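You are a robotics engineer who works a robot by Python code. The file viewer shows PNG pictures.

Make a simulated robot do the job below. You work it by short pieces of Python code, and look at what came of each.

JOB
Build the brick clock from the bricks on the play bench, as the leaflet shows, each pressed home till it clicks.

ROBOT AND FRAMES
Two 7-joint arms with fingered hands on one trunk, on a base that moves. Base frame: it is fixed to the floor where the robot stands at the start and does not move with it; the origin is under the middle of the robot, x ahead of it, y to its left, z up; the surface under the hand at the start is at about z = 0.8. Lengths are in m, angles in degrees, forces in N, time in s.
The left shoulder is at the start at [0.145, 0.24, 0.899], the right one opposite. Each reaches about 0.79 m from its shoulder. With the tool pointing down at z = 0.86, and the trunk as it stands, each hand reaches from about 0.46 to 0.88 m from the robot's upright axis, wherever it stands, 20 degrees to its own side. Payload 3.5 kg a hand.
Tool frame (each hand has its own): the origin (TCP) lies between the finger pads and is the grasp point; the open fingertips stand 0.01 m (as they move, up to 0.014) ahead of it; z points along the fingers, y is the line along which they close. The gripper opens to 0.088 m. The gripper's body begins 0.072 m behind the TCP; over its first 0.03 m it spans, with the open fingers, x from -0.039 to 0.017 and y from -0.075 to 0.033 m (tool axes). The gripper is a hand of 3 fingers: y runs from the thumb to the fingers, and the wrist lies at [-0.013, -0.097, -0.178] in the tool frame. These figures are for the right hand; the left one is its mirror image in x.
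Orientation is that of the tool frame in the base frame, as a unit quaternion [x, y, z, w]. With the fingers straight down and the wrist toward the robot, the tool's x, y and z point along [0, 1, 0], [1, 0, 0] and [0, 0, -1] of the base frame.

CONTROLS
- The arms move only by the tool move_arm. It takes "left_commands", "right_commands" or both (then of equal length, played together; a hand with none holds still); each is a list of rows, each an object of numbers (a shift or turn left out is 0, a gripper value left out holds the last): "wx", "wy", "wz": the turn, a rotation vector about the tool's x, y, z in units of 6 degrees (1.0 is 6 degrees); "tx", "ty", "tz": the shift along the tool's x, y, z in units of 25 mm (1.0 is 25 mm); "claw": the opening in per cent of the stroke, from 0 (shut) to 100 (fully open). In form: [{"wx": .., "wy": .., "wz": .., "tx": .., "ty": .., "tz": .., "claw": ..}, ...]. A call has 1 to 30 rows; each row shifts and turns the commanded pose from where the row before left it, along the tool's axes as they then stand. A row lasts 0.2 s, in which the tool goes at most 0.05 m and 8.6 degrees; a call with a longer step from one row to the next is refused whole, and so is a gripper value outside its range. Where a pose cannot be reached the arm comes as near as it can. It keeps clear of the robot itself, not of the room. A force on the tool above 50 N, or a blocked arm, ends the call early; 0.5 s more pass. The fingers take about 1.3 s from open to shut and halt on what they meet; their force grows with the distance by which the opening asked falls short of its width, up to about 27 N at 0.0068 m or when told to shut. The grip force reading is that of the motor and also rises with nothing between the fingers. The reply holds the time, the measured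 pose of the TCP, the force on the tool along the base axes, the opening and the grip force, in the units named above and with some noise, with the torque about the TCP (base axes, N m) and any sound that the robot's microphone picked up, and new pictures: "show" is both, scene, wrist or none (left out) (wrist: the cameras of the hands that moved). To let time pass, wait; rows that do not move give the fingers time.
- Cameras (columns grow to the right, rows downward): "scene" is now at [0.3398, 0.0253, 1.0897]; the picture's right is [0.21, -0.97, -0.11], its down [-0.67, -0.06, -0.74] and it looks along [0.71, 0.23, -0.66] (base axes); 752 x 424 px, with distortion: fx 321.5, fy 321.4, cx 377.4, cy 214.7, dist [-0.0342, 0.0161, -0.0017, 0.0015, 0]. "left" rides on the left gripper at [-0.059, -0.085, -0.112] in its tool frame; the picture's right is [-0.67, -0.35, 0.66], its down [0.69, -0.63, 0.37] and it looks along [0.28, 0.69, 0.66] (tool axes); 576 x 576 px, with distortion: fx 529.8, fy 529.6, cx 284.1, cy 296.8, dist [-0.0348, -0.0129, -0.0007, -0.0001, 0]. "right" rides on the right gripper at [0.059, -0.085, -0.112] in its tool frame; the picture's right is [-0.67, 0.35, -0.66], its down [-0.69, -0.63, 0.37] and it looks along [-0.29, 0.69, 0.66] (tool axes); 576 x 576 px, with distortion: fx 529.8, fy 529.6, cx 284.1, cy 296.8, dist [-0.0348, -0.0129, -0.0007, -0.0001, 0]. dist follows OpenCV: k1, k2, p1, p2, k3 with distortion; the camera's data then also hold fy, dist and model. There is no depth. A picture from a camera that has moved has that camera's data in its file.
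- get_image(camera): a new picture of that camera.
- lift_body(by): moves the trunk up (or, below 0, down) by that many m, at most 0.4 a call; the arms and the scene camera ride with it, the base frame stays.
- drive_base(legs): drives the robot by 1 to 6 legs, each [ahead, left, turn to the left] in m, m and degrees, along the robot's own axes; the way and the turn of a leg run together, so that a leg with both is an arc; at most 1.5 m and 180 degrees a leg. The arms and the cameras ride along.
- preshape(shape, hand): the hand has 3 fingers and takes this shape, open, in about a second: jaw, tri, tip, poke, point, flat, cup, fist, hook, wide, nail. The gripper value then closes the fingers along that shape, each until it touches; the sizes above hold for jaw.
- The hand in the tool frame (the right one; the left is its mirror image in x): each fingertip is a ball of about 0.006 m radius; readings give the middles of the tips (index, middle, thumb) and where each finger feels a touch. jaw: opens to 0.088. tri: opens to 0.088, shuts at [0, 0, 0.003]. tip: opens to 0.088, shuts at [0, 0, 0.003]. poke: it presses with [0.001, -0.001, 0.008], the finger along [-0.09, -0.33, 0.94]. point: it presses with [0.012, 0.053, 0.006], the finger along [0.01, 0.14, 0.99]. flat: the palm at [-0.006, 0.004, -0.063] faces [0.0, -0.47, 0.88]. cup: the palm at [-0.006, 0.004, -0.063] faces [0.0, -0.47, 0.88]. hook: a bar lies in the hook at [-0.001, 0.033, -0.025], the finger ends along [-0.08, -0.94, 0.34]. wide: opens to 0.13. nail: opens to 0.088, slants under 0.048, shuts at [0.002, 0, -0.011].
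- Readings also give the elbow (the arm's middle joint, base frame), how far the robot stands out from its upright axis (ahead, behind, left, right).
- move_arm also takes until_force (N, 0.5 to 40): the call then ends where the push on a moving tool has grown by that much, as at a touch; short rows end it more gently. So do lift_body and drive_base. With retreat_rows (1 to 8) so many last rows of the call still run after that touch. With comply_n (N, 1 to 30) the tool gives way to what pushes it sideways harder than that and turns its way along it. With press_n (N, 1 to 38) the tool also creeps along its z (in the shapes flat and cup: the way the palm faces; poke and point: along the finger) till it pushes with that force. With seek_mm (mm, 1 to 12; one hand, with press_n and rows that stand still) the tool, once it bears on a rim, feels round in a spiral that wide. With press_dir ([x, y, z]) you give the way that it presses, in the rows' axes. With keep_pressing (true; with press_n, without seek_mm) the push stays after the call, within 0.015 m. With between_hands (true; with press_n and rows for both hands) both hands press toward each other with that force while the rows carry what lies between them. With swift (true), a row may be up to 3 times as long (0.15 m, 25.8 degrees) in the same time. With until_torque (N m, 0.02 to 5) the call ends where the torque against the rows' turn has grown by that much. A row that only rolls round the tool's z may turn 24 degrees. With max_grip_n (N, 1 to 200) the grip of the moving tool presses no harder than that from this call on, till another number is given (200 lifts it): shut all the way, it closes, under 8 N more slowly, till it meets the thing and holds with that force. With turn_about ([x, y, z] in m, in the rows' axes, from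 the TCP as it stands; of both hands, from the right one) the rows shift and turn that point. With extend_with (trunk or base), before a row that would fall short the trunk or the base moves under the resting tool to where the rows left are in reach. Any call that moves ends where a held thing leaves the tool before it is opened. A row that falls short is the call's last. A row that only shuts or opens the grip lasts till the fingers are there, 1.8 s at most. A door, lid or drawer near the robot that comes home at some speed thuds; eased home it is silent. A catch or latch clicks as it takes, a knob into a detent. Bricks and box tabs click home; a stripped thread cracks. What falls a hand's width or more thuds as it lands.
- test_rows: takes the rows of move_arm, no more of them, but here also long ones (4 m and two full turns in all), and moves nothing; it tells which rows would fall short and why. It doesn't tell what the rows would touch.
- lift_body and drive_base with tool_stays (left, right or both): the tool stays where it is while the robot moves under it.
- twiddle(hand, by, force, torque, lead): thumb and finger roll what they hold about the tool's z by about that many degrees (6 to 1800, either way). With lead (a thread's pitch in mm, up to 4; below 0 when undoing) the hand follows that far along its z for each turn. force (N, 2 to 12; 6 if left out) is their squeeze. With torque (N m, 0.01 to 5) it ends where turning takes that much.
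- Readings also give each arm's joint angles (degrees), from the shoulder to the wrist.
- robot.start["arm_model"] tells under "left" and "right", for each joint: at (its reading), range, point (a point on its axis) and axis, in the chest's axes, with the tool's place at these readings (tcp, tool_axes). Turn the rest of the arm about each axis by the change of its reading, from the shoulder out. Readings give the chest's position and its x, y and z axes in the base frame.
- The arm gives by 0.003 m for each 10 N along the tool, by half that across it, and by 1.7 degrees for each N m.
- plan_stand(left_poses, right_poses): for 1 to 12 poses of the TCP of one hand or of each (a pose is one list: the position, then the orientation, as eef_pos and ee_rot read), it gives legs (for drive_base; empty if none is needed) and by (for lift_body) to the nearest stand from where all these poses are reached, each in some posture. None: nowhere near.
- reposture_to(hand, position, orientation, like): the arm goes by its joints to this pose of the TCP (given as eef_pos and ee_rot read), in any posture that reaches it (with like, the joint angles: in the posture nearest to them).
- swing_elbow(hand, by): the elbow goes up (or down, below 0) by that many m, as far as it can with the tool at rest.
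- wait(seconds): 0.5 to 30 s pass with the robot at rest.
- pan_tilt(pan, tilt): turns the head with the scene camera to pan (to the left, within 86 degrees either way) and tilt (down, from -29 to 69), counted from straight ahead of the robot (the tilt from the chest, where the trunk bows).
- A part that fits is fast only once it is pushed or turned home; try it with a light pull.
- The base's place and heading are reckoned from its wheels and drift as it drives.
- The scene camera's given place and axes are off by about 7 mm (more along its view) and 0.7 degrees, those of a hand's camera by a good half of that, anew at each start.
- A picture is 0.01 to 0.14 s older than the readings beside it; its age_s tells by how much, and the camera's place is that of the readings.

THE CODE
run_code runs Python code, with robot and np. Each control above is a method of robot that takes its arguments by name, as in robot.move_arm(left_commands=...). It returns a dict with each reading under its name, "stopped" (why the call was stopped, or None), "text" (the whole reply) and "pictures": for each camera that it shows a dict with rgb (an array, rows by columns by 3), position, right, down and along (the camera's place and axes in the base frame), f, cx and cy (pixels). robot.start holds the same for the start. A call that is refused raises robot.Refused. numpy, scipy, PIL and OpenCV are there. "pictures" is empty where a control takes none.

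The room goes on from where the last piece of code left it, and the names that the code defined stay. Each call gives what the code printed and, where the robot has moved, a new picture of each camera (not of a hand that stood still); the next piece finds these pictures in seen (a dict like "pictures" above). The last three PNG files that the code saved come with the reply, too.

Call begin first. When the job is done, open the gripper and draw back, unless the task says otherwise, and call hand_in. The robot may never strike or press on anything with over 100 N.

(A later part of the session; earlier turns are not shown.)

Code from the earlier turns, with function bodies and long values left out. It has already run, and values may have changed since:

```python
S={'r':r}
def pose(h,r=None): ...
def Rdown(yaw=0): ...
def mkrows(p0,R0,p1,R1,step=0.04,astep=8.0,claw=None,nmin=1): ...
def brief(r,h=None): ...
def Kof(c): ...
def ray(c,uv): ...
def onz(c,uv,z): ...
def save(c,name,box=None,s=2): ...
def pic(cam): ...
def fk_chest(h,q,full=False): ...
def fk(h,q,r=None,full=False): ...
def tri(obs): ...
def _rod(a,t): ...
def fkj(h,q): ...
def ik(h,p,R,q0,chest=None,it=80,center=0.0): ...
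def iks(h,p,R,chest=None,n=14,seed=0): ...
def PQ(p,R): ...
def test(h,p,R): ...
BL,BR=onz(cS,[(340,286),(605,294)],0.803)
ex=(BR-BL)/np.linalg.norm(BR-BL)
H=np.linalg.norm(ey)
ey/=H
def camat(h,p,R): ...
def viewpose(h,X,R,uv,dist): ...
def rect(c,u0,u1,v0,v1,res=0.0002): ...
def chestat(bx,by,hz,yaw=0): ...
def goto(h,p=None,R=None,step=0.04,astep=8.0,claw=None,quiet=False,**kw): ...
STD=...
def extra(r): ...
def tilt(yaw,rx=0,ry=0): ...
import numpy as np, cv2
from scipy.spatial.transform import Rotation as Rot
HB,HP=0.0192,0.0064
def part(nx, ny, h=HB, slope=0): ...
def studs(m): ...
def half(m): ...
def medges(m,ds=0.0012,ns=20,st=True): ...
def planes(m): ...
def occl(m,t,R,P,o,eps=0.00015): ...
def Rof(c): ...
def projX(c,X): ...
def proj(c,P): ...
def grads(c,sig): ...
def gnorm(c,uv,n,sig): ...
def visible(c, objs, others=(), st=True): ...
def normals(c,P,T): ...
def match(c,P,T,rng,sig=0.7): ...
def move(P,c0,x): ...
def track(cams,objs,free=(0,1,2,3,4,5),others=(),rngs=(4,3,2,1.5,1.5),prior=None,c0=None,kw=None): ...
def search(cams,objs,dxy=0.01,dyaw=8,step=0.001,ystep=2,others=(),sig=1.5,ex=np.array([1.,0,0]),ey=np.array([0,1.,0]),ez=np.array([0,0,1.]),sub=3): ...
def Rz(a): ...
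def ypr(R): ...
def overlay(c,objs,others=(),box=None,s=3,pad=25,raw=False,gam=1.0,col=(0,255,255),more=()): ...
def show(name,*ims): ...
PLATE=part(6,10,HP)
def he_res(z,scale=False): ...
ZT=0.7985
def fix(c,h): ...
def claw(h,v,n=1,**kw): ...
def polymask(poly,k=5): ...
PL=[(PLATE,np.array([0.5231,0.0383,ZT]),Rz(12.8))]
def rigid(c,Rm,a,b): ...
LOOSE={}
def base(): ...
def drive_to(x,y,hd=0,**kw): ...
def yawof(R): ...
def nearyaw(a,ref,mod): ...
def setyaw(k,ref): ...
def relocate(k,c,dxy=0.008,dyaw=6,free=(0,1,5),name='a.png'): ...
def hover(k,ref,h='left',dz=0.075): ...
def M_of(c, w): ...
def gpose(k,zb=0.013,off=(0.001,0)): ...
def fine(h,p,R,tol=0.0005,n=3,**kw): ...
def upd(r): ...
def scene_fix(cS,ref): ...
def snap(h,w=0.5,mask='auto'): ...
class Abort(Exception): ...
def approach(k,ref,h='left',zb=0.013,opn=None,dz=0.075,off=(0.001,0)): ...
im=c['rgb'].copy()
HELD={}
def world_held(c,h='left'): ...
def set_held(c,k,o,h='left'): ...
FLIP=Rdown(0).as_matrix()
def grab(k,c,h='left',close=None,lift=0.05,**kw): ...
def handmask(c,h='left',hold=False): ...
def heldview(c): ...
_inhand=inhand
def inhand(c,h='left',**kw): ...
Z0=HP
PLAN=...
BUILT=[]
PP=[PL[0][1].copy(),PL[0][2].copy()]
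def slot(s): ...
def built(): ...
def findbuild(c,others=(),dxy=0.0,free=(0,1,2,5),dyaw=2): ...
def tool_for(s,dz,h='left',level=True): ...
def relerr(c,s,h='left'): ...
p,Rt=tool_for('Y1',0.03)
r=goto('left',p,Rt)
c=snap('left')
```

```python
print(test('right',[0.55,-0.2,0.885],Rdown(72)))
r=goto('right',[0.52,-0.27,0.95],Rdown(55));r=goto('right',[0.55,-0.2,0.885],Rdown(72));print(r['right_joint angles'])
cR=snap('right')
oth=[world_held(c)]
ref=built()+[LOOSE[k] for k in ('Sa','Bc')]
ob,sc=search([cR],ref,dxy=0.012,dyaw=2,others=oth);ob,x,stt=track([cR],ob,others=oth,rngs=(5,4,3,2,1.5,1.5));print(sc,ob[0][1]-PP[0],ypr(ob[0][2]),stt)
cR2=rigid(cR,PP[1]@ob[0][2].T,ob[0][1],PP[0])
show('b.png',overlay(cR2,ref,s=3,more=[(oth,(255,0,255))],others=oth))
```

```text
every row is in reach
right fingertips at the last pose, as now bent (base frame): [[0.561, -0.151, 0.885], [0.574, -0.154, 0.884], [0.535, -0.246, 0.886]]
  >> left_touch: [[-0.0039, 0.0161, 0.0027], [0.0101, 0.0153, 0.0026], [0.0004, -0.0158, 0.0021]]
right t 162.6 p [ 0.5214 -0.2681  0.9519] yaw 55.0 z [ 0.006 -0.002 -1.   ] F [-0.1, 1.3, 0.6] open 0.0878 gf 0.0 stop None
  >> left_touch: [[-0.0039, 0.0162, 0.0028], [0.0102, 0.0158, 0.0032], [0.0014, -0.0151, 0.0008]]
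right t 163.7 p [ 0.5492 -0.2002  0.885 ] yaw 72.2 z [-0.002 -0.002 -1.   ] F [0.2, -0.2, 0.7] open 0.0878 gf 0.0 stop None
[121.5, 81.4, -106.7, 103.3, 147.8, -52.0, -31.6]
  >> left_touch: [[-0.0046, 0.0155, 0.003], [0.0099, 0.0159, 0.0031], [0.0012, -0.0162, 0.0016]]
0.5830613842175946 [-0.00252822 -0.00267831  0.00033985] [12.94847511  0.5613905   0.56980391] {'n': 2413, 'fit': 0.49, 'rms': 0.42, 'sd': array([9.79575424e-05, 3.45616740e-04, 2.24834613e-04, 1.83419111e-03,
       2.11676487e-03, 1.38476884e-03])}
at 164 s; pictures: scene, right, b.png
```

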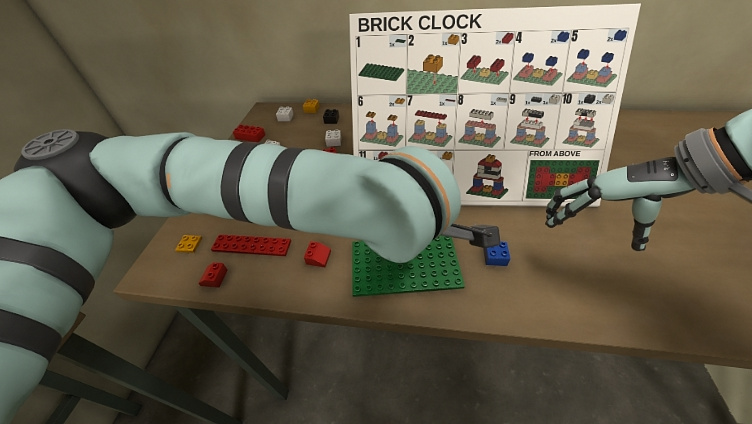

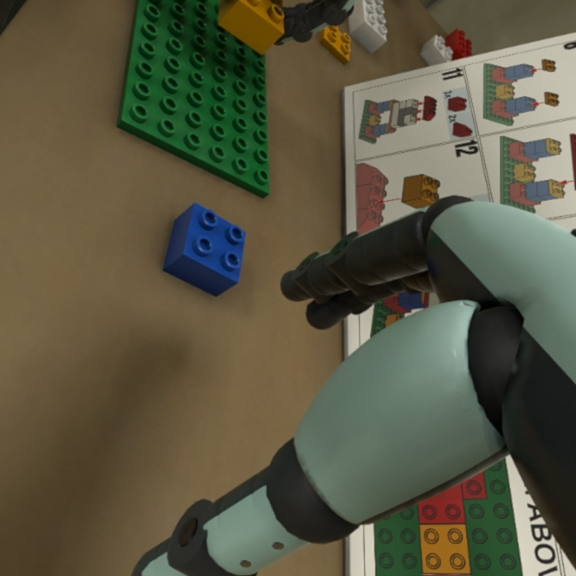

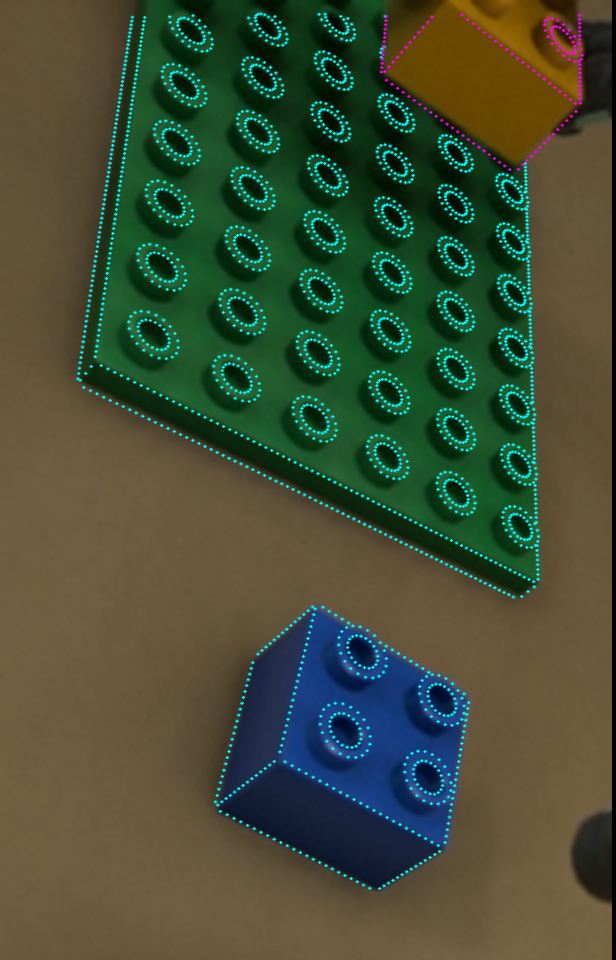

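```python
def sidepose(z,yaw=82,rx=-20,d=0.30,uv=(225,150),y=0.0):
    R=tilt(yaw,rx);p=viewpose('right',PP[0]+PP[1]@[0,y,0]+[0,0,z],R,uv,d);return p,R
p,R=sidepose(0.03);print(p,camat('right',p,R)['position'],p+R.apply([[0,0.06,0.01],[0,-0.06,0.01]]));print(test('right',p,R))
QUIET_TOUCH=True
def extra(r):
    for l in r['text'].split('\n'):
        if l and not l.startswith(STD): print('  >>',l)
r=goto('right',p,R);print(r['right_joint angles'])
def sideview(others=(),dxy=0.006,extra_ref=()):
    cR=snap('right');ref=built()+list(extra_ref)
    ob,sc=search([cR],ref,dxy=dxy,dyaw=0,others=others);ob,x,stt=track([cR],ob,others=others,rngs=(5,4,3,2,1.5,1.5),prior=(0.01,0.01,0.01,0.02,0.02,0.02))
    print('side',np.round((ob[0][1]-PP[0])*1000,1),np.round(ypr(ob[0][2]@PP[1].T),2),stt['fit'],stt['n'])
    c2=rigid(cR,PP[1]@ob[0][2].T,ob[0][1],PP[0]);c2['ok']=stt['fit']>0.3;return c2
def both(s,h='left',dxy=0.0,side=True,pics=True):
    c=snap(h);inhand(c,h,name=None,prior=(0.002,0.002,0.001,0.05,0.05,0.05));o=[world_held(c,h)]
    stt=findbuild(c,o,dxy=dxy)
    if stt['fit']<0.3: raise Abort('build not seen')
    relerr(c,s,h);ch=heldview(c);ims=[]
    if side:
        c2=sideview(o)
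        if c2['ok']:
            o2,x,stt=track([ch,c2],o,rngs=(5,4,3,2,1.5,1.5),prior=(0.003,0.003,0.003,0.1,0.1,0.1),others=built(),c0=o[0][1]+[0,0,0.012])
            set_held(c,HELD[h][0],o2[0],h);o=o2;print('two views: in tool',np.round(HELD[h][2]*1000,1),stt['fit'],stt['n'])
        ims.append(overlay(c2,built(),s=-750,gam=0.8,others=o,more=[(o,(255,0,255))],box=boxof(c2,o,90)))
    e,a=relerr(c,s,h) if side else relerr(c,s,h)
    ims.insert(0,overlay(ch,built(),s=-750,gam=0.8,others=o,more=[(o,(255,0,255))],box=boxof(c,o,80)))
    if pics: show('a.png',*ims)
    return c,e,a
def boxof(c,o,pad):
    P=np.vstack([medges(m,st=False)[0]@R.T+t for m,t,R in o]);uv=proj(c,P);H,W=c['rgb'].shape[:2]
    b=(int(max(0,uv[:,0].min()-pad)),int(max(0,uv[:,1].min()-pad)),int(min(W,uv[:,0].max()+pad)),int(min(H,uv[:,1].max()+pad)))
    return b if b[2]>b[0]+20 and b[3]>b[1]+20 else (0,0,W,H)
p,Rt=tool_for('Y1',0.010);fine('left',p,Rt)
c,e,a=both('Y1')
```

```text
[ 0.55461501 -0.13758358  0.84195998] [ 0.47818693 -0.24525014  0.91672629] [[ 0.5629378  -0.07836381  0.85308427]
 [ 0.54724421 -0.19002952  0.81204185]]
every row is in reach
right fingertips at the last pose, as now bent (base frame): [[0.555, -0.091, 0.857], [0.569, -0.092, 0.856], [0.547, -0.184, 0.824]]
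right t 165.9 p [ 0.5518 -0.1383  0.8424] yaw 81.8 z [ 0.046  0.342 -0.939] F [-0.8, -0.2, -0.3] open 0.0878 gf 0.0 stop None
[89.3, 75.7, -77.6, 100.1, 157.4, -45.9, -56.5]
fine 2 [0.  1.2 0.5] [-0.2  -0.28  0.1 ] F [0.4, -0.2, 0.5] None
in hand Ya [ 0.6 -2.1 17.2] ypr [-0.2  0.4  2. ] fit 0.75 254
build [522.7  37.4 798.2] [12.82  0.    0.  ] moved [-0.9 -0.3  0.2] fit 0.64 1249
  brick vs slot (mm) [0.22 0.14 9.79] ypr [ 2.  -0.3  0.3]
side [-0.7 -2.4 -1.7] [0.02 0.39 0.06] 0.48 2334
two views: in tool [ 0.6 -2.1 17.2] 0.61 573
  brick vs slot (mm) [0.24 0.14 9.76] ypr [ 2.  -0.3  0.3]
at 171 s; pictures: scene, right, left, a.png
```

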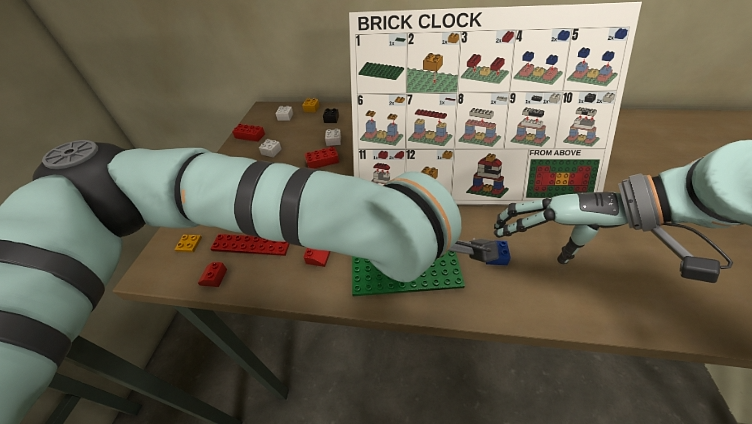

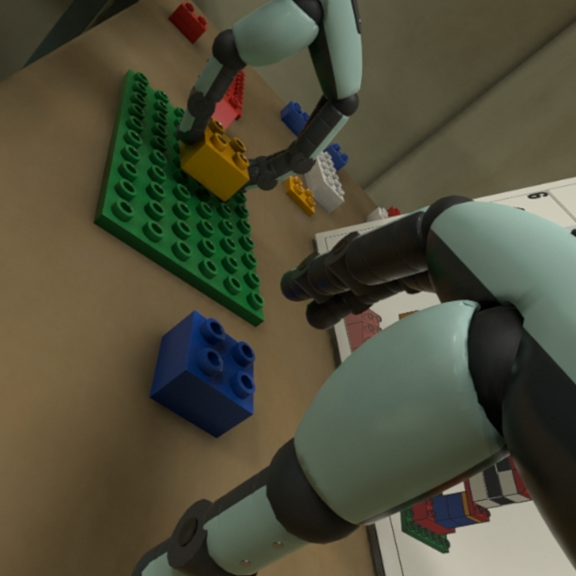

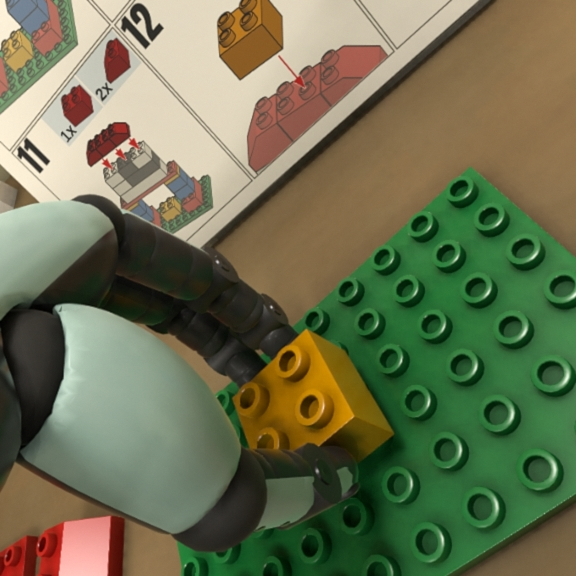

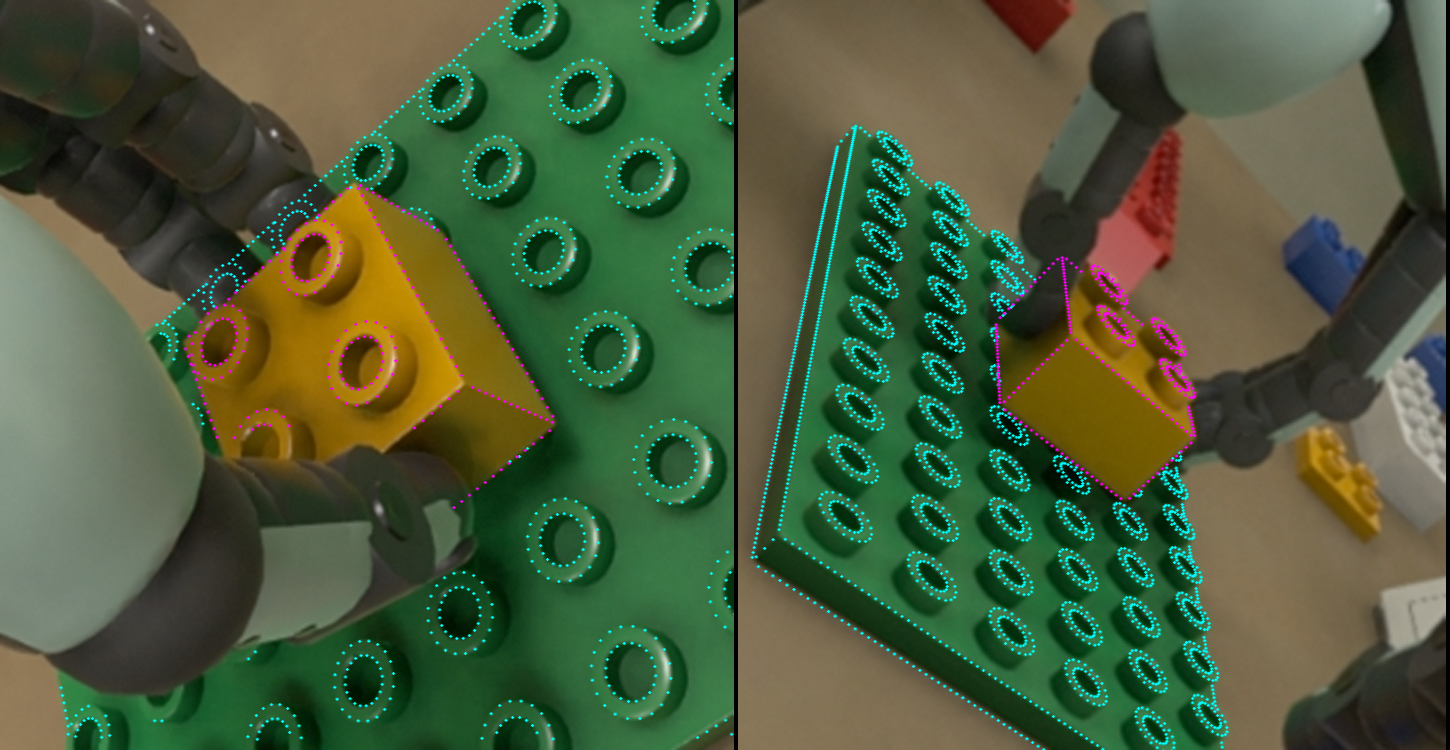

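```python
for i in range(6):
    c=snap('left');inhand(c,name=None);r=S['r'];print('   ',r['clock'],r['left_finger_force'],r['left_opening'],r['left_fingertips'],r['left_eef_pos'])
```

```text
in hand Ya [ 0.6 -2.  17.2] ypr [-0.1  0.4  1.9] fit 0.75 255
    171.2 21.5 0.0235 [[-0.0035, 0.018, 0.0031], [0.0098, 0.0187, 0.0031], [0.0001, -0.0196, 0.0018]] [0.5247, 0.038, 0.8316]
in hand Ya [ 0.5 -2.  17.4] ypr [-1.3  0.8  0.8] fit 0.73 253
    171.8 21.1 0.0229 [[-0.0035, 0.018, 0.0031], [0.0098, 0.0187, 0.0031], [0.0007, -0.019, 0.0019]] [0.5247, 0.038, 0.8316]
in hand Ya [ 0.2 -2.1 17.3] ypr [-2.3  1.   0.6] fit 0.72 255
    172.3 20.2 0.0229 [[-0.0054, 0.0183, 0.0038], [0.0096, 0.0199, 0.0034], [0.0007, -0.019, 0.0019]] [0.5247, 0.038, 0.8316]
in hand Ya [ 0.2 -2.1 17.4] ypr [-2.5  1.   0.6] fit 0.75 255
    172.8 20.4 0.023 [[-0.0054, 0.0183, 0.0038], [0.0096, 0.0199, 0.0034], [0.0007, -0.019, 0.0019]] [0.5247, 0.038, 0.8316]
in hand Ya [ 0.2 -2.1 17.4] ypr [-2.5  1.   0.6] fit 0.74 255
    173.3 20.0 0.023 [[-0.0054, 0.0183, 0.0038], [0.0096, 0.0199, 0.0034], [0.0007, -0.019, 0.0019]] [0.5247, 0.038, 0.8316]
in hand Ya [-0.  -2.1 17.4] ypr [-1.7  1.   0.5] fit 0.75 254
    173.8 20.8 0.023 [[-0.0054, 0.0183, 0.0038], [0.0089, 0.0196, 0.0025], [0.0007, -0.019, 0.0019]] [0.5247, 0.038, 0.8316]
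at 174 s; pictures: scene
```

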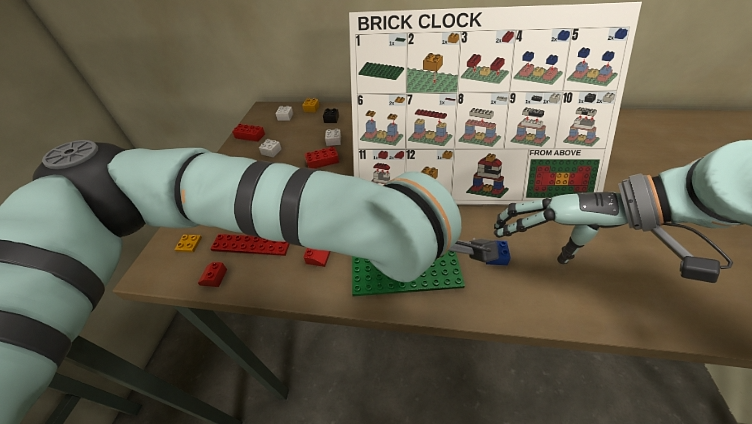

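```python
def down(h,d,step=0.002,**kw):
    p0,R0=pose(h);n=max(1,int(np.ceil(abs(d)/step)));t=R0.inv().apply([0,0,-d/n])/0.025
    r=upd(robot.move_arm(**{h+'_commands':[dict(tx=float(t[0]),ty=float(t[1]),tz=float(t[2]))]*n},**kw));extra(r);brief(r,h);return r
p,Rt=tool_for('Y1',0.0065);fine('left',p,Rt,tol=0.0004)
c,e,a=both('Y1',side=False,pics=False)
r=down('left',e[2]+0.001,step=0.001,until_force=4)
c,e,a=both('Y1');print(S['r']['left_mean force'])
```

```text
fine 2 [ 0.9 -1.2 -0.9] [-0.1  -0.2   0.05] F [0.2, 0.2, -0.2] None
in hand Ya [ 1.2 -0.3 15.8] ypr [-0.5  0.2  0.5] fit 0.66 250
build [522.6  37.1 798.1] [12.82  0.    0.  ] moved [-0.1 -0.3 -0.1] fit 0.3 1228
  brick vs slot (mm) [ 2.3  -0.19  7.23] ypr [ 1.2 -0.9 -0.2]
  brick vs slot (mm) [ 2.3  -0.19  7.23] ypr [ 1.2 -0.9 -0.2]
  >> stopped in row 9 (left hand): the force on the tool changed by as much as was asked; the commanded pose now lies on the row's line, as far along as the tool got
left t 179.7 p [0.5244 0.0356 0.8234] yaw 14.5 z [ 0.022 -0.007 -1.   ] F [0.0, 1.0, 2.2] open 0.0233 gf 21.9 stop stopped in row 9 (left hand): the force on the tool changed by as much as was asked; the commanded pose now lies on the row's line, as far along as the tool got
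in hand Ya [ 1.3 -1.5 16.6] ypr [-1.4  0.7  1. ] fit 0.72 251
build [522.3  37.4 798.8] [13.08  0.    0.  ] moved [-0.4  0.   0.5] fit 0.6 1239
  brick vs slot (mm) [-0.    0.04  3.59] ypr [ 0.  -0.4  0.4]
side [-1.4 -2.9 -2.2] [0.14 0.4  0.08] 0.48 2241
two views: in tool [ 1.4 -1.3 16.8] 0.61 573
  brick vs slot (mm) [0.14 0.13 3.42] ypr [-0.  -0.5  0.4]
[0.23, -0.07, 1.72]
at 181 s; pictures: scene, left, a.png
```

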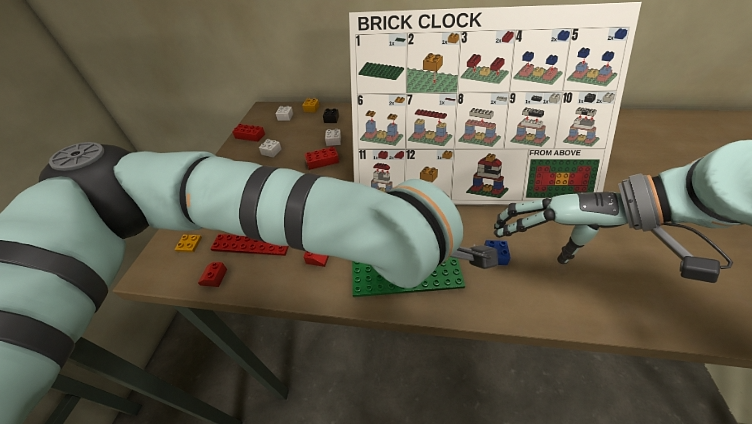

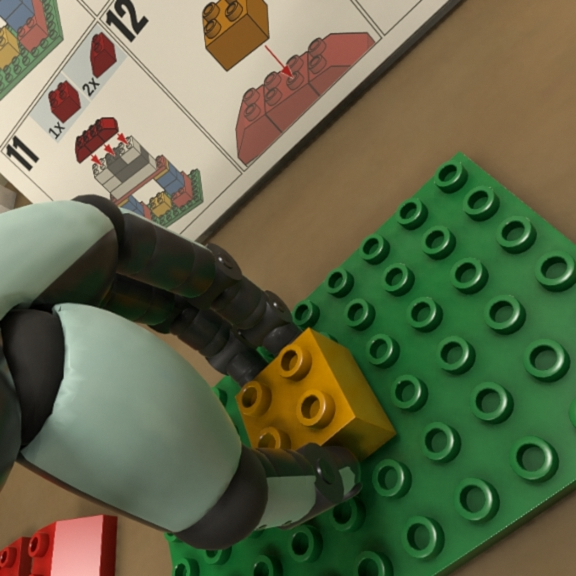

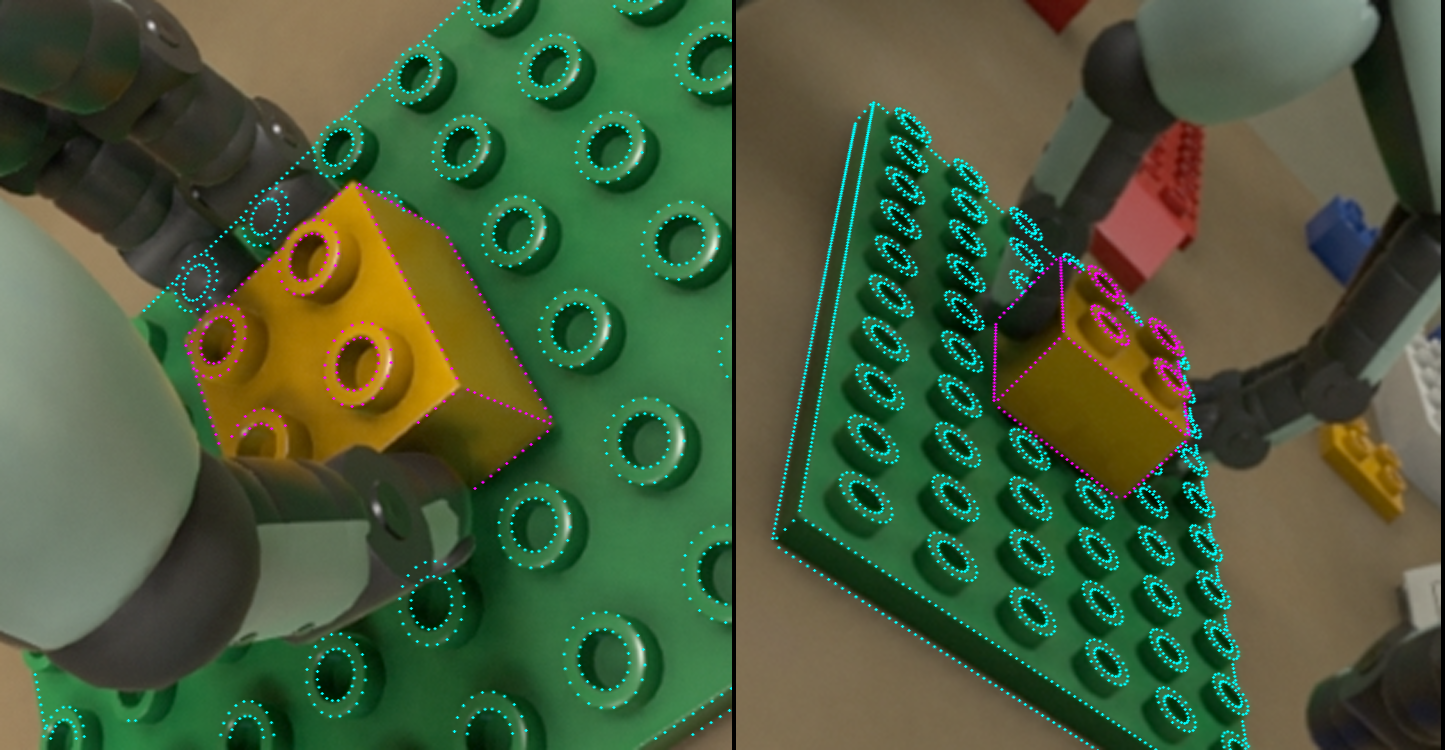

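```python
for i in range(6):
    r=down('left',0.0015,step=0.0008)
    print('   ',r['left_fingertips'],r.get('left_touch'),r['left_ft_torque'])
    if 'click' in r['text'] or r['left_wrist_force'][2]>28: break
print(r['text'])
c,e,a=both('Y1');print(S['r']['left_mean force'])
```

```text
left t 181.4 p [0.5238 0.0368 0.8252] yaw 14.4 z [ 0.021 -0.006 -1.   ] F [0.2, -0.3, 3.8] open 0.0228 gf 19.4 stop None
    [[-0.0067, 0.0179, 0.0029], [0.0098, 0.0186, 0.0034], [-0.0009, -0.02, 0.0018]] [[-0.0064, 0.015, 0.0032], [0.009, 0.0162, 0.0026], [-0.0006, -0.0157, 0.0017]] [-0.02, 0.0, 0.0]
left t 182.3 p [0.5231 0.0378 0.8222] yaw 14.4 z [ 0.021 -0.006 -1.   ] F [-0.7, -0.7, 6.5] open 0.0244 gf 25.0 stop None
    [[-0.005, 0.0185, 0.0028], [0.0092, 0.0189, 0.003], [-0.0009, -0.02, 0.0018]] [[-0.0051, 0.0149, 0.0031], [0.0091, 0.0163, 0.0033], [-0.0005, -0.0157, 0.0019]] [0.01, 0.01, -0.03]
left t 182.9 p [0.5231 0.0378 0.8219] yaw 14.4 z [ 0.024 -0.006 -1.   ] F [0.3, -0.8, 9.4] open 0.0239 gf 23.7 stop None
    [[-0.0047, 0.0182, 0.0026], [0.0092, 0.0189, 0.003], [-0.0003, -0.0188, 0.0024]] [[-0.0044, 0.0155, 0.0034], [0.0088, 0.0167, 0.0028], [0.0004, -0.0157, 0.0016]] [0.06, 0.04, -0.14]
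left t 183.3 p [0.5235 0.0366 0.821 ] yaw 14.4 z [ 0.024 -0.006 -1.   ] F [-0.9, 0.3, 7.2] open 0.0238 gf 22.2 stop None
    [[-0.0047, 0.0182, 0.0026], [0.0092, 0.0189, 0.003], [-0.0003, -0.0208, 0.0018]] [[-0.0036, 0.0142, 0.0023], [0.0087, 0.016, 0.0026], [-0.0001, -0.0159, 0.0019]] [0.01, 0.02, -0.06]
left t 184.0 p [0.5231 0.0364 0.8207] yaw 14.4 z [ 0.024 -0.008 -1.   ] F [-0.6, -0.1, 7.9] open 0.0238 gf 22.7 stop None
    [[-0.0047, 0.0182, 0.0026], [0.0092, 0.0189, 0.003], [-0.0003, -0.0208, 0.0018]] [[-0.0038, 0.0151, 0.0032], [0.0084, 0.0159, 0.0033], [0.0005, -0.0164, 0.0021]] [0.0, 0.0, -0.03]
  >> heard: click
left t 184.5 p [0.5232 0.0363 0.8202] yaw 14.4 z [ 0.024 -0.008 -1.   ] F [-0.8, 0.7, 10.4] open 0.0238 gf 23.4 stop None
    [[-0.0047, 0.0182, 0.0026], [0.0092, 0.0189, 0.003], [0.0004, -0.0184, 0.0014]] [[-0.0037, 0.0154, 0.0026], [0.0088, 0.0153, 0.0028], [0.0004, -0.0158, 0.0015]] [-0.02, 0.04, -0.04]
clock: 184.5
left_eef_pos: [0.5232, 0.0363, 0.8202]
left_ee_rot: [0.613, 0.79, 0.004, 0.012]
left_wrist_force: [-0.8, 0.7, 10.4]
left_ft_torque: [-0.02, 0.04, -0.04]
left_opening: 0.0238
left_finger_force: 23.4
left_shape: jaw
left_fingertips: [[-0.0047, 0.0182, 0.0026], [0.0092, 0.0189, 0.003], [0.0004, -0.0184, 0.0014]]
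left_touch: [[-0.0037, 0.0154, 0.0026], [0.0088, 0.0153, 0.0028], [0.0004, -0.0158, 0.0015]]
left_joint angles: [98.7, 41.6, -75.7, 115.6, 91.9, -122.0, 150.0]
left_elbow: [0.4161, 0.3151, 1.0169]
right_eef_pos: [0.5513, -0.1389, 0.8424]
right_ee_rot: [0.07, 0.982, 0.175, 0.011]
right_wrist_force: [0.1, 0.5, 0.6]
right_ft_torque: [-0.01, 0.03, -0.01]
right_opening: 0.0878
right_finger_force: 0.1
right_shape: jaw
right_fingertips: [[0.0042, 0.0485, 0.0019], [-0.0089, 0.05, 0.0025], [-0.0002, -0.0503, 0.0011]]
right_joint angles: [89.3, 75.6, -77.6, 99.9, 157.5, -46.1, -56.5]
right_elbow: [0.3182, -0.4631, 1.0407]
left joints allow a turn about the tool's z of: [180.0, -20.0]
trunk travel left (down, up): [-0.112, 0.342]
robot x, y, heading: [-0.0014, 0.0013, -0.1]
stands out: [0.596, 0.239, 0.367, 0.537]
chest position: [0.0629, -0.0005, 1.0234]
chest axes: [[0.9522, 0.0015, -0.3056], [-0.0013, 1.0, 0.0009], [0.3056, -0.0005, 0.9522]]
head pan, tilt: [10.1, 30.1]
heard: click
in hand Ya [ 0.9  0.2 15.7] ypr [-1.   0.4  1.3] fit 0.68 259
build [522.8  36.3 798.7] [13.2  0.   0. ] moved [ 0.4 -1.2 -0. ] fit 0.6 1264
  brick vs slot (mm) [ 0.99  0.59 -0.64] ypr [ 0.2 -0.8  0.5]
side [-0.3 -1.5 -2.7] [-0.    0.33 -0.13] 0.48 2300
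two views: in tool [ 0.5 -0.5 14.9] 0.59 564
  brick vs slot (mm) [0.27 0.22 0.12] ypr [ 0.3 -0.4  0.5]
[0.25, 0.05, 11.3]
at 186 s; pictures: scene, left, a.png
```

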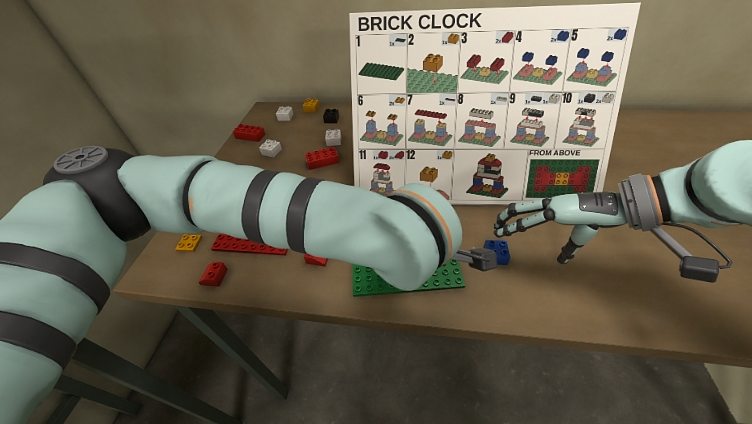

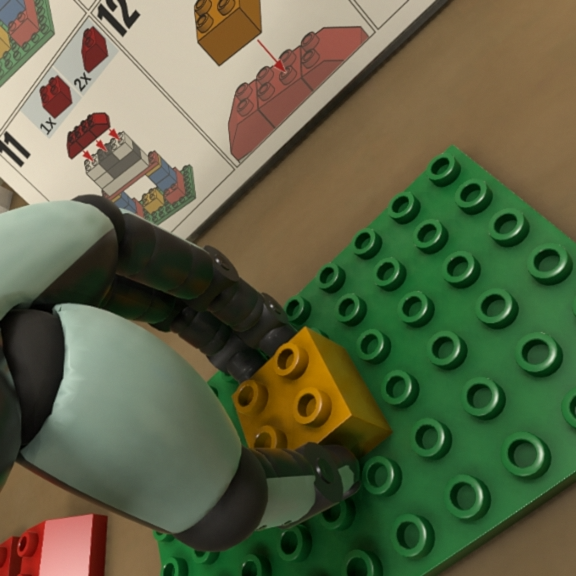

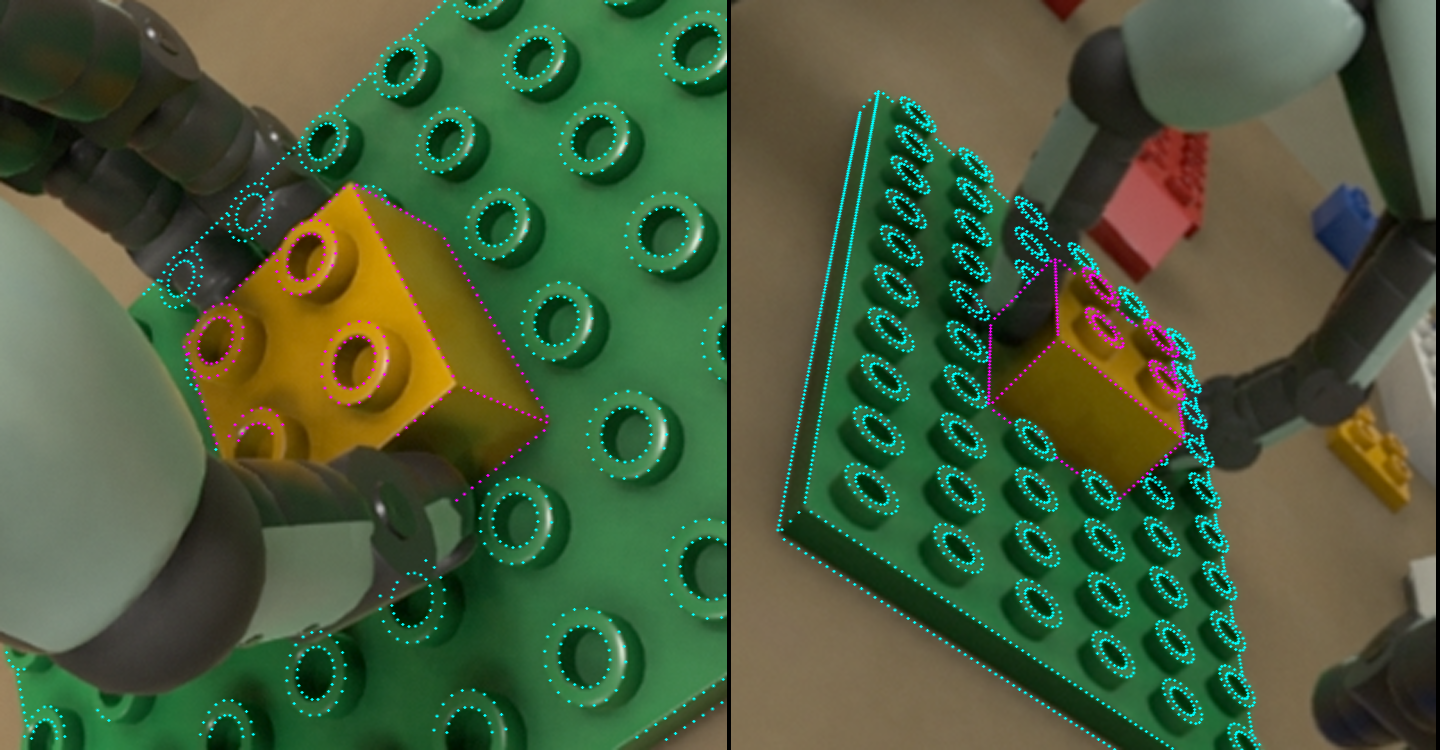

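```python
def release(s,h='left',up=0.04,opn=None):
    k,m,t,R=HELD[h];opn=opn or min(100,(m['nx']*0.016+0.016)/0.088*100)
    f=S['r'][h+'_wrist_force'][2]
    if f>4: down(h,-min(0.006,(f-2)*0.0003),step=0.001)
    claw(h,opn);down(h,-up,step=0.012)
    del HELD[h];BUILT.append(s)
    c=snap(h);findbuild(c);return c
def checkpart(c,s,cams=()):
    oth=[slot(x) for x in BUILT if x!=s]+built()[:1];o=[slot(s)]
    o2,x,stt=track([c]+list(cams),o,free=(2,3,4),others=oth,rngs=(6,4,3,2,1.5))
    print('check',s,'dz %.2f mm'%(x[2]*1000),'tilt',np.round(np.degrees(x[3:5]),1),stt['fit'],stt['n'])
c=release('Y1');checkpart(c,'Y1')
show('a.png',overlay(c,built(),s=-800,gam=0.8))
LW=np.linalg.norm(BR-BL)
def hand_spheres(h,p,R,w=0.088):
    sx=1 if h=='left' else -1;L=[]
    def cap(a,b,r0,r1,n=5):
        for t in np.linspace(0,1,n): L.append(np.r_[np.array(a)*(1-t)+np.array(b)*t,r0*(1-t)+r1*t])
    for x in (-0.006,0.010):
        cap((x,w/2+0.006,0.003),(x,max(w/2+0.012,0.04),-0.03),0.007,0.010,4);cap((x,max(w/2+0.012,0.04),-0.03),(x,0.025,-0.085),0.010,0.014)
    cap((0,-w/2-0.006,0.003),(0,-max(w/2,0.035),-0.04),0.008,0.012,4);cap((0,-max(w/2,0.035),-0.04),(0.003,-0.04,-0.085),0.014,0.024,3)
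    cap((0.01,0.0,-0.10),(0.012,-0.065,-0.14),0.03,0.042,4);cap((0.012,-0.065,-0.14),(0.013,-0.097,-0.178),0.042,0.055,3)
    cap((-0.062,-0.092,-0.12),(-0.02,-0.08,-0.155),0.028,0.015,3)
    L=np.array(L);L[:,0]*=sx;return np.c_[p+R.apply(L[:,:3]),L[:,3]]
def arm_spheres(pts):
    L=[]
    for a,b,r0,r1 in ((pts[5],pts[3],0.05,0.055),(pts[3],pts[1],0.06,0.065)):
        for t in np.linspace(0,1,10): L.append(np.r_[a*(1-t)+b*t,r0*(1-t)+r1*t])
    return np.array(L)
def d_rect(P,o,e1,e2,l1,l2):
    q=P-o;u=np.clip(q@e1,0,l1);v=np.clip(q@e2,0,l2);return np.linalg.norm(q-u[:,None]*e1-v[:,None]*e2,axis=1)
back=np.cross([0,0,1.],ex);back/=np.linalg.norm(back)
def clear(Sp):
    P,r=Sp[:,:3],Sp[:,3]
    d={'leaf':(d_rect(P,BL,ex,ey,LW,H)-r-0.004).min(),'wall':(WALLX-0.025*P[:,1]-P[:,0]-r).min()}
    e2=STOP-SBOT;l2=np.linalg.norm(e2);d['prop']=(d_rect(P,SBOT,ex,e2/l2,SW,l2)-r-0.003).min()
    on=(P[:,0]>0.40-r)&(P[:,1]<0.49+r);d['table']=(P[on,2]-r[on]-ZT).min() if on.any() else 1
    return d
WALLX=1.005
SBOT=BL+ex*0.08+back*0.18;SBOT[2]=0.80;STOP=BL+ex*0.08+ey*0.22;SW=0.26
def armclear(h,p,R,w=0.088,chest=None,q0=None):
    q,e,m,pts=ik(h,p,R,S['r'][h+'_joint angles'] if q0 is None else q0,chest)
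    d=clear(np.vstack([hand_spheres(h,np.array(p),R,w),arm_spheres(pts)]))
    return dict({k:round(float(v),3) for k,v in d.items()},err=round(e,4),margin=round(m))
for k,ref,bx in (('Ra',-62,0.1),('Rb',-98,0.16),('Rb',82,0.16),('Rb',82,0.1)):
    a=nearyaw(ypr(LOOSE[k][2])[0],ref,180)
    for dz in (0.016,0.075):
        for hz in (1.03,0.93):
            ch=chestat(bx,0,hz);print(k,round(a),bx,hz,dz,armclear('left',LOOSE[k][1]+[0,0,dz],Rdown(a),chest=ch,q0=[85,60,-40,60,120,-95,-20] if a<0 else [85,60,-40,80,90,-95,140]))
```

```text
left t 186.3 p [0.523  0.0367 0.8206] yaw 14.5 z [ 0.022 -0.007 -1.   ] F [-1.4, 1.2, 7.0] open 0.0237 gf 22.6 stop None
left t 189.7 p [0.5233 0.0377 0.8593] yaw 14.5 z [ 0.022 -0.007 -1.   ] F [-0.3, -0.2, 0.1] open 0.048 gf 0.0 stop None
build [522.6  36.9 797.4] [14.67  0.    0.  ] moved [-0.2  0.6 -1.4] fit 0.62 1700
check Y1 dz 0.41 mm tilt [ 0.4 -0.2] 0.65 307
Ra -62 0.1 1.03 0.016 {'leaf': 0.064, 'wall': 0.203, 'prop': 0.086, 'table': 0.005, 'err': np.float64(0.0), 'margin': 46}
Ra -62 0.1 0.93 0.016 {'leaf': 0.064, 'wall': 0.203, 'prop': 0.086, 'table': 0.005, 'err': np.float64(0.0), 'margin': 37}
Ra -62 0.1 1.03 0.075 {'leaf': 0.042, 'wall': 0.203, 'prop': 0.085, 'table': 0.064, 'err': np.float64(0.0), 'margin': 41}
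Ra -62 0.1 0.93 0.075 {'leaf': 0.042, 'wall': 0.203, 'prop': 0.085, 'table': 0.064, 'err': np.float64(0.0), 'margin': 31}
Rb -98 0.16 1.03 0.016 {'leaf': 0.222, 'wall': 0.08, 'prop': 0.281, 'table': 0.005, 'err': np.float64(0.0634), 'margin': 0}
Rb -98 0.16 0.93 0.016 {'leaf': 0.183, 'wall': 0.08, 'prop': 0.275, 'table': 0.005, 'err': np.float64(0.0589), 'margin': 0}
Rb -98 0.16 1.03 0.075 {'leaf': 0.227, 'wall': 0.08, 'prop': 0.285, 'table': 0.064, 'err': np.float64(0.0682), 'margin': 1}
Rb -98 0.16 0.93 0.075 {'leaf': 0.205, 'wall': 0.08, 'prop': 0.285, 'table': 0.064, 'err': np.float64(0.0532), 'margin': 0}
Rb 82 0.16 1.03 0.016 {'leaf': 0.128, 'wall': 0.09, 'prop': 0.207, 'table': 0.005, 'err': np.float64(0.0), 'margin': 33}
Rb 82 0.16 0.93 0.016 {'leaf': 0.128, 'wall': 0.09, 'prop': 0.207, 'table': 0.005, 'err': np.float64(0.0), 'margin': 18}
Rb 82 0.16 1.03 0.075 {'leaf': 0.12, 'wall': 0.09, 'prop': 0.215, 'table': 0.064, 'err': np.float64(0.0), 'margin': 32}
Rb 82 0.16 0.93 0.075 {'leaf': 0.12, 'wall': 0.09, 'prop': 0.215, 'table': 0.064, 'err': np.float64(0.0), 'margin': 14}
Rb 82 0.1 1.03 0.016 {'leaf': 0.111, 'wall': 0.09, 'prop': 0.192, 'table': 0.005, 'err': np.float64(0.0032), 'margin': 9}
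Rb 82 0.1 0.93 0.016 {'leaf': 0.128, 'wall': 0.09, 'prop': 0.207, 'table': 0.005, 'err': np.float64(0.0), 'margin': 33}
Rb 82 0.1 1.03 0.075 {'leaf': 0.114, 'wall': 0.09, 'prop': 0.198, 'table': 0.064, 'err': np.float64(0.0022), 'margin': 9}
Rb 82 0.1 0.93 0.075 {'leaf': 0.12, 'wall': 0.09, 'prop': 0.215, 'table': 0.064, 'err': np.float64(0.0), 'margin': 27}
at 190 s; pictures: scene, left, a.png
```

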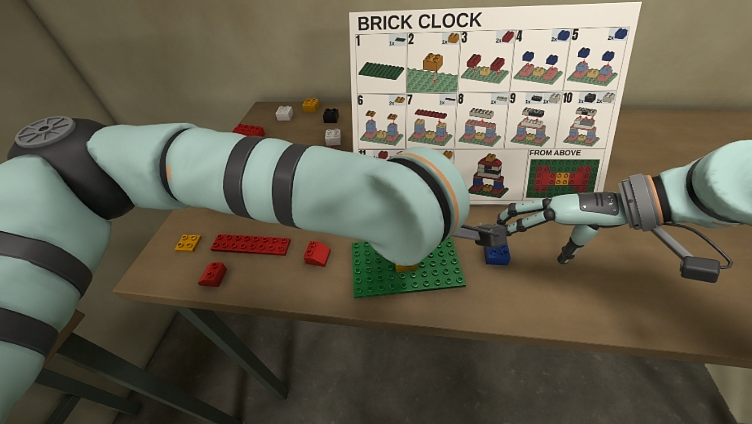

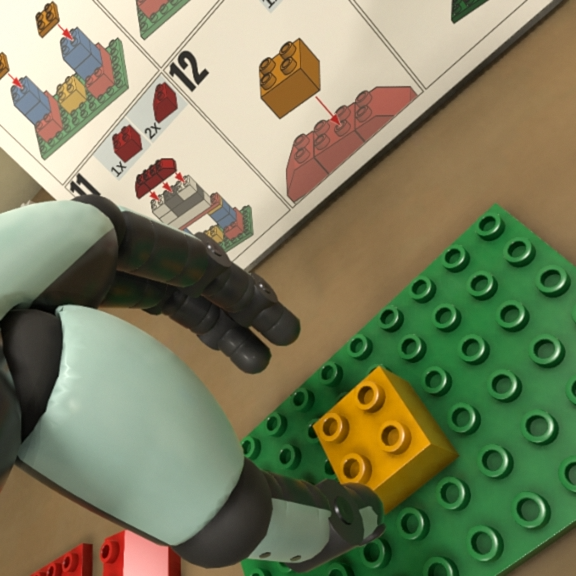

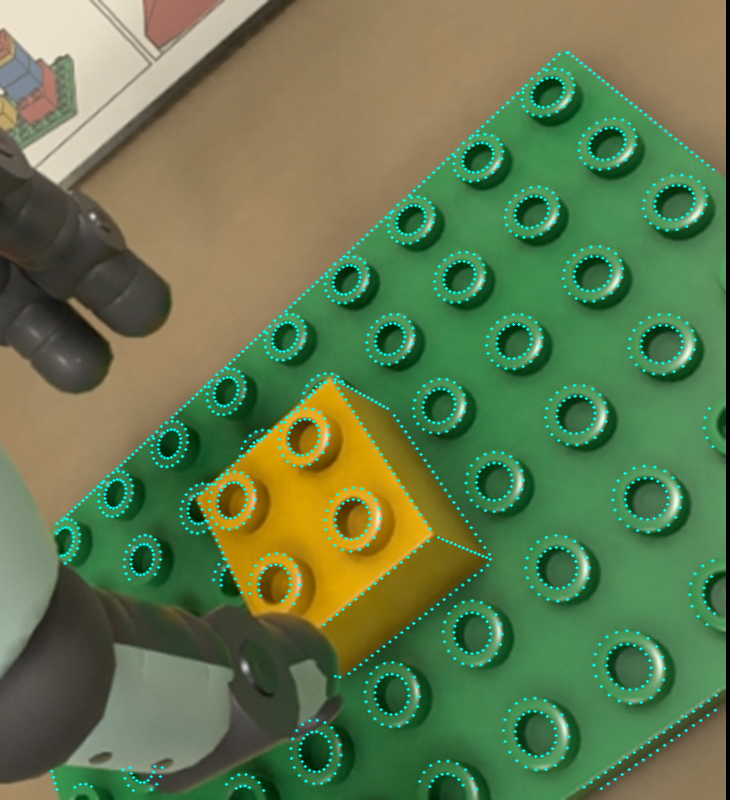

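```python
def buildtop(): return max(t[2]+m['h'] for m,t,R in built())+0.005
def safe_goto(h,p,R,minc=0.02,w=0.088,**kw):
    p0,R0=pose(h);p=np.array(p,float);q=S['r'][h+'_joint angles'];rv=(R0.inv()*R).as_rotvec();worst={}
    for t in np.linspace(0,1,9)[1:]:
        pp=p0+(p-p0)*t;RR=R0*Rot.from_rotvec(rv*t);q,e,m,pts=ik(h,pp,RR,q)
        d=clear(np.vstack([hand_spheres(h,pp,RR,w),arm_spheres(pts)]))
        for k,v in d.items(): worst[k]=min(worst.get(k,9),v)
    if min(worst['leaf'],worst['wall'],worst['prop'])<minc or worst['table']<0.002: raise Abort('clearance %s'%worst)
    r=goto(h,p,R,**kw)
    if S['short'] or r['stopped']: raise Abort('short/stop')
    return r
def park_right():
    p0,R0=pose('right');b=base();tp=np.r_[b[:2],0]+Rz(b[2])@[0.42,-0.38,1.0]
    if np.linalg.norm(p0-tp)<0.03: return
    if p0[2]<0.97: safe_goto('right',p0+[0,-0.05,0.04],R0,quiet=True)
    safe_goto('right',tp,Rdown(35+b[2]),quiet=True)
def left_out(yaw=0,z=None):
    p0,R0=pose('left');b=base();z=z or max(buildtop()+0.06,0.93)
    if p0[2]<z-0.005: safe_goto('left',[p0[0],p0[1],z],R0,quiet=True)
    safe_goto('left',np.r_[b[:2],0]+Rz(b[2])@[0.54,0.30,z],Rdown(yaw),quiet=True)
park_right();left_out(-20);drive_to(0.1,0)
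safe_goto('left',[0.72,0.30,0.90],Rdown(-62),claw=100)
c=approach('Ra',-62,opn=100)
```

```text
base [0.1049, -0.0024, 0.2] None
left t 199.7 p [0.722  0.3001 0.8987] yaw -62.1 z [-0.003 -0.005 -1.   ] F [0.8, -0.1, 0.2] open 0.083 gf 0.1 stop None
left t 202.0 p [0.7519 0.2338 0.8734] yaw -61.9 z [-0.003 -0.003 -1.   ] F [0.0, -0.2, -0.3] open 0.083 gf 0.1 stop None
[77.1, 58.3, -35.9, 73.7, 121.9, -91.0, -8.8]
Ra at [0.7531 0.2345 0.7985] yaw -62.2 moved [ 0.6 -0.7  0. ] sc 0.64 0.64 587
fine 1 [ 0.3 -0.5  0.6] [ 0.    0.   -0.17] F [-0.1, 0.7, -0.1] None
Ra at [0.753  0.2355 0.7985] yaw -62.1 moved [-0.1  1.   0. ] sc 0.65 0.57 535
fine 1 [-0.1 -0.4  2. ] [0.22 0.06 0.21] F [1.0, -0.5, 0.3] None
Ra at [0.7527 0.2347 0.7985] yaw -62.1 moved [-0.3 -0.7  0. ] sc 0.00 0.55 496
brick in tool [ 0.6  0.3 18. ] tips [[-0.0049, 0.0497, 0.0016], [0.0087, 0.0501, 0.0038], [0.0001, -0.0508, 0.0012]]
at 209 s; pictures: scene, right, left, a.png
```

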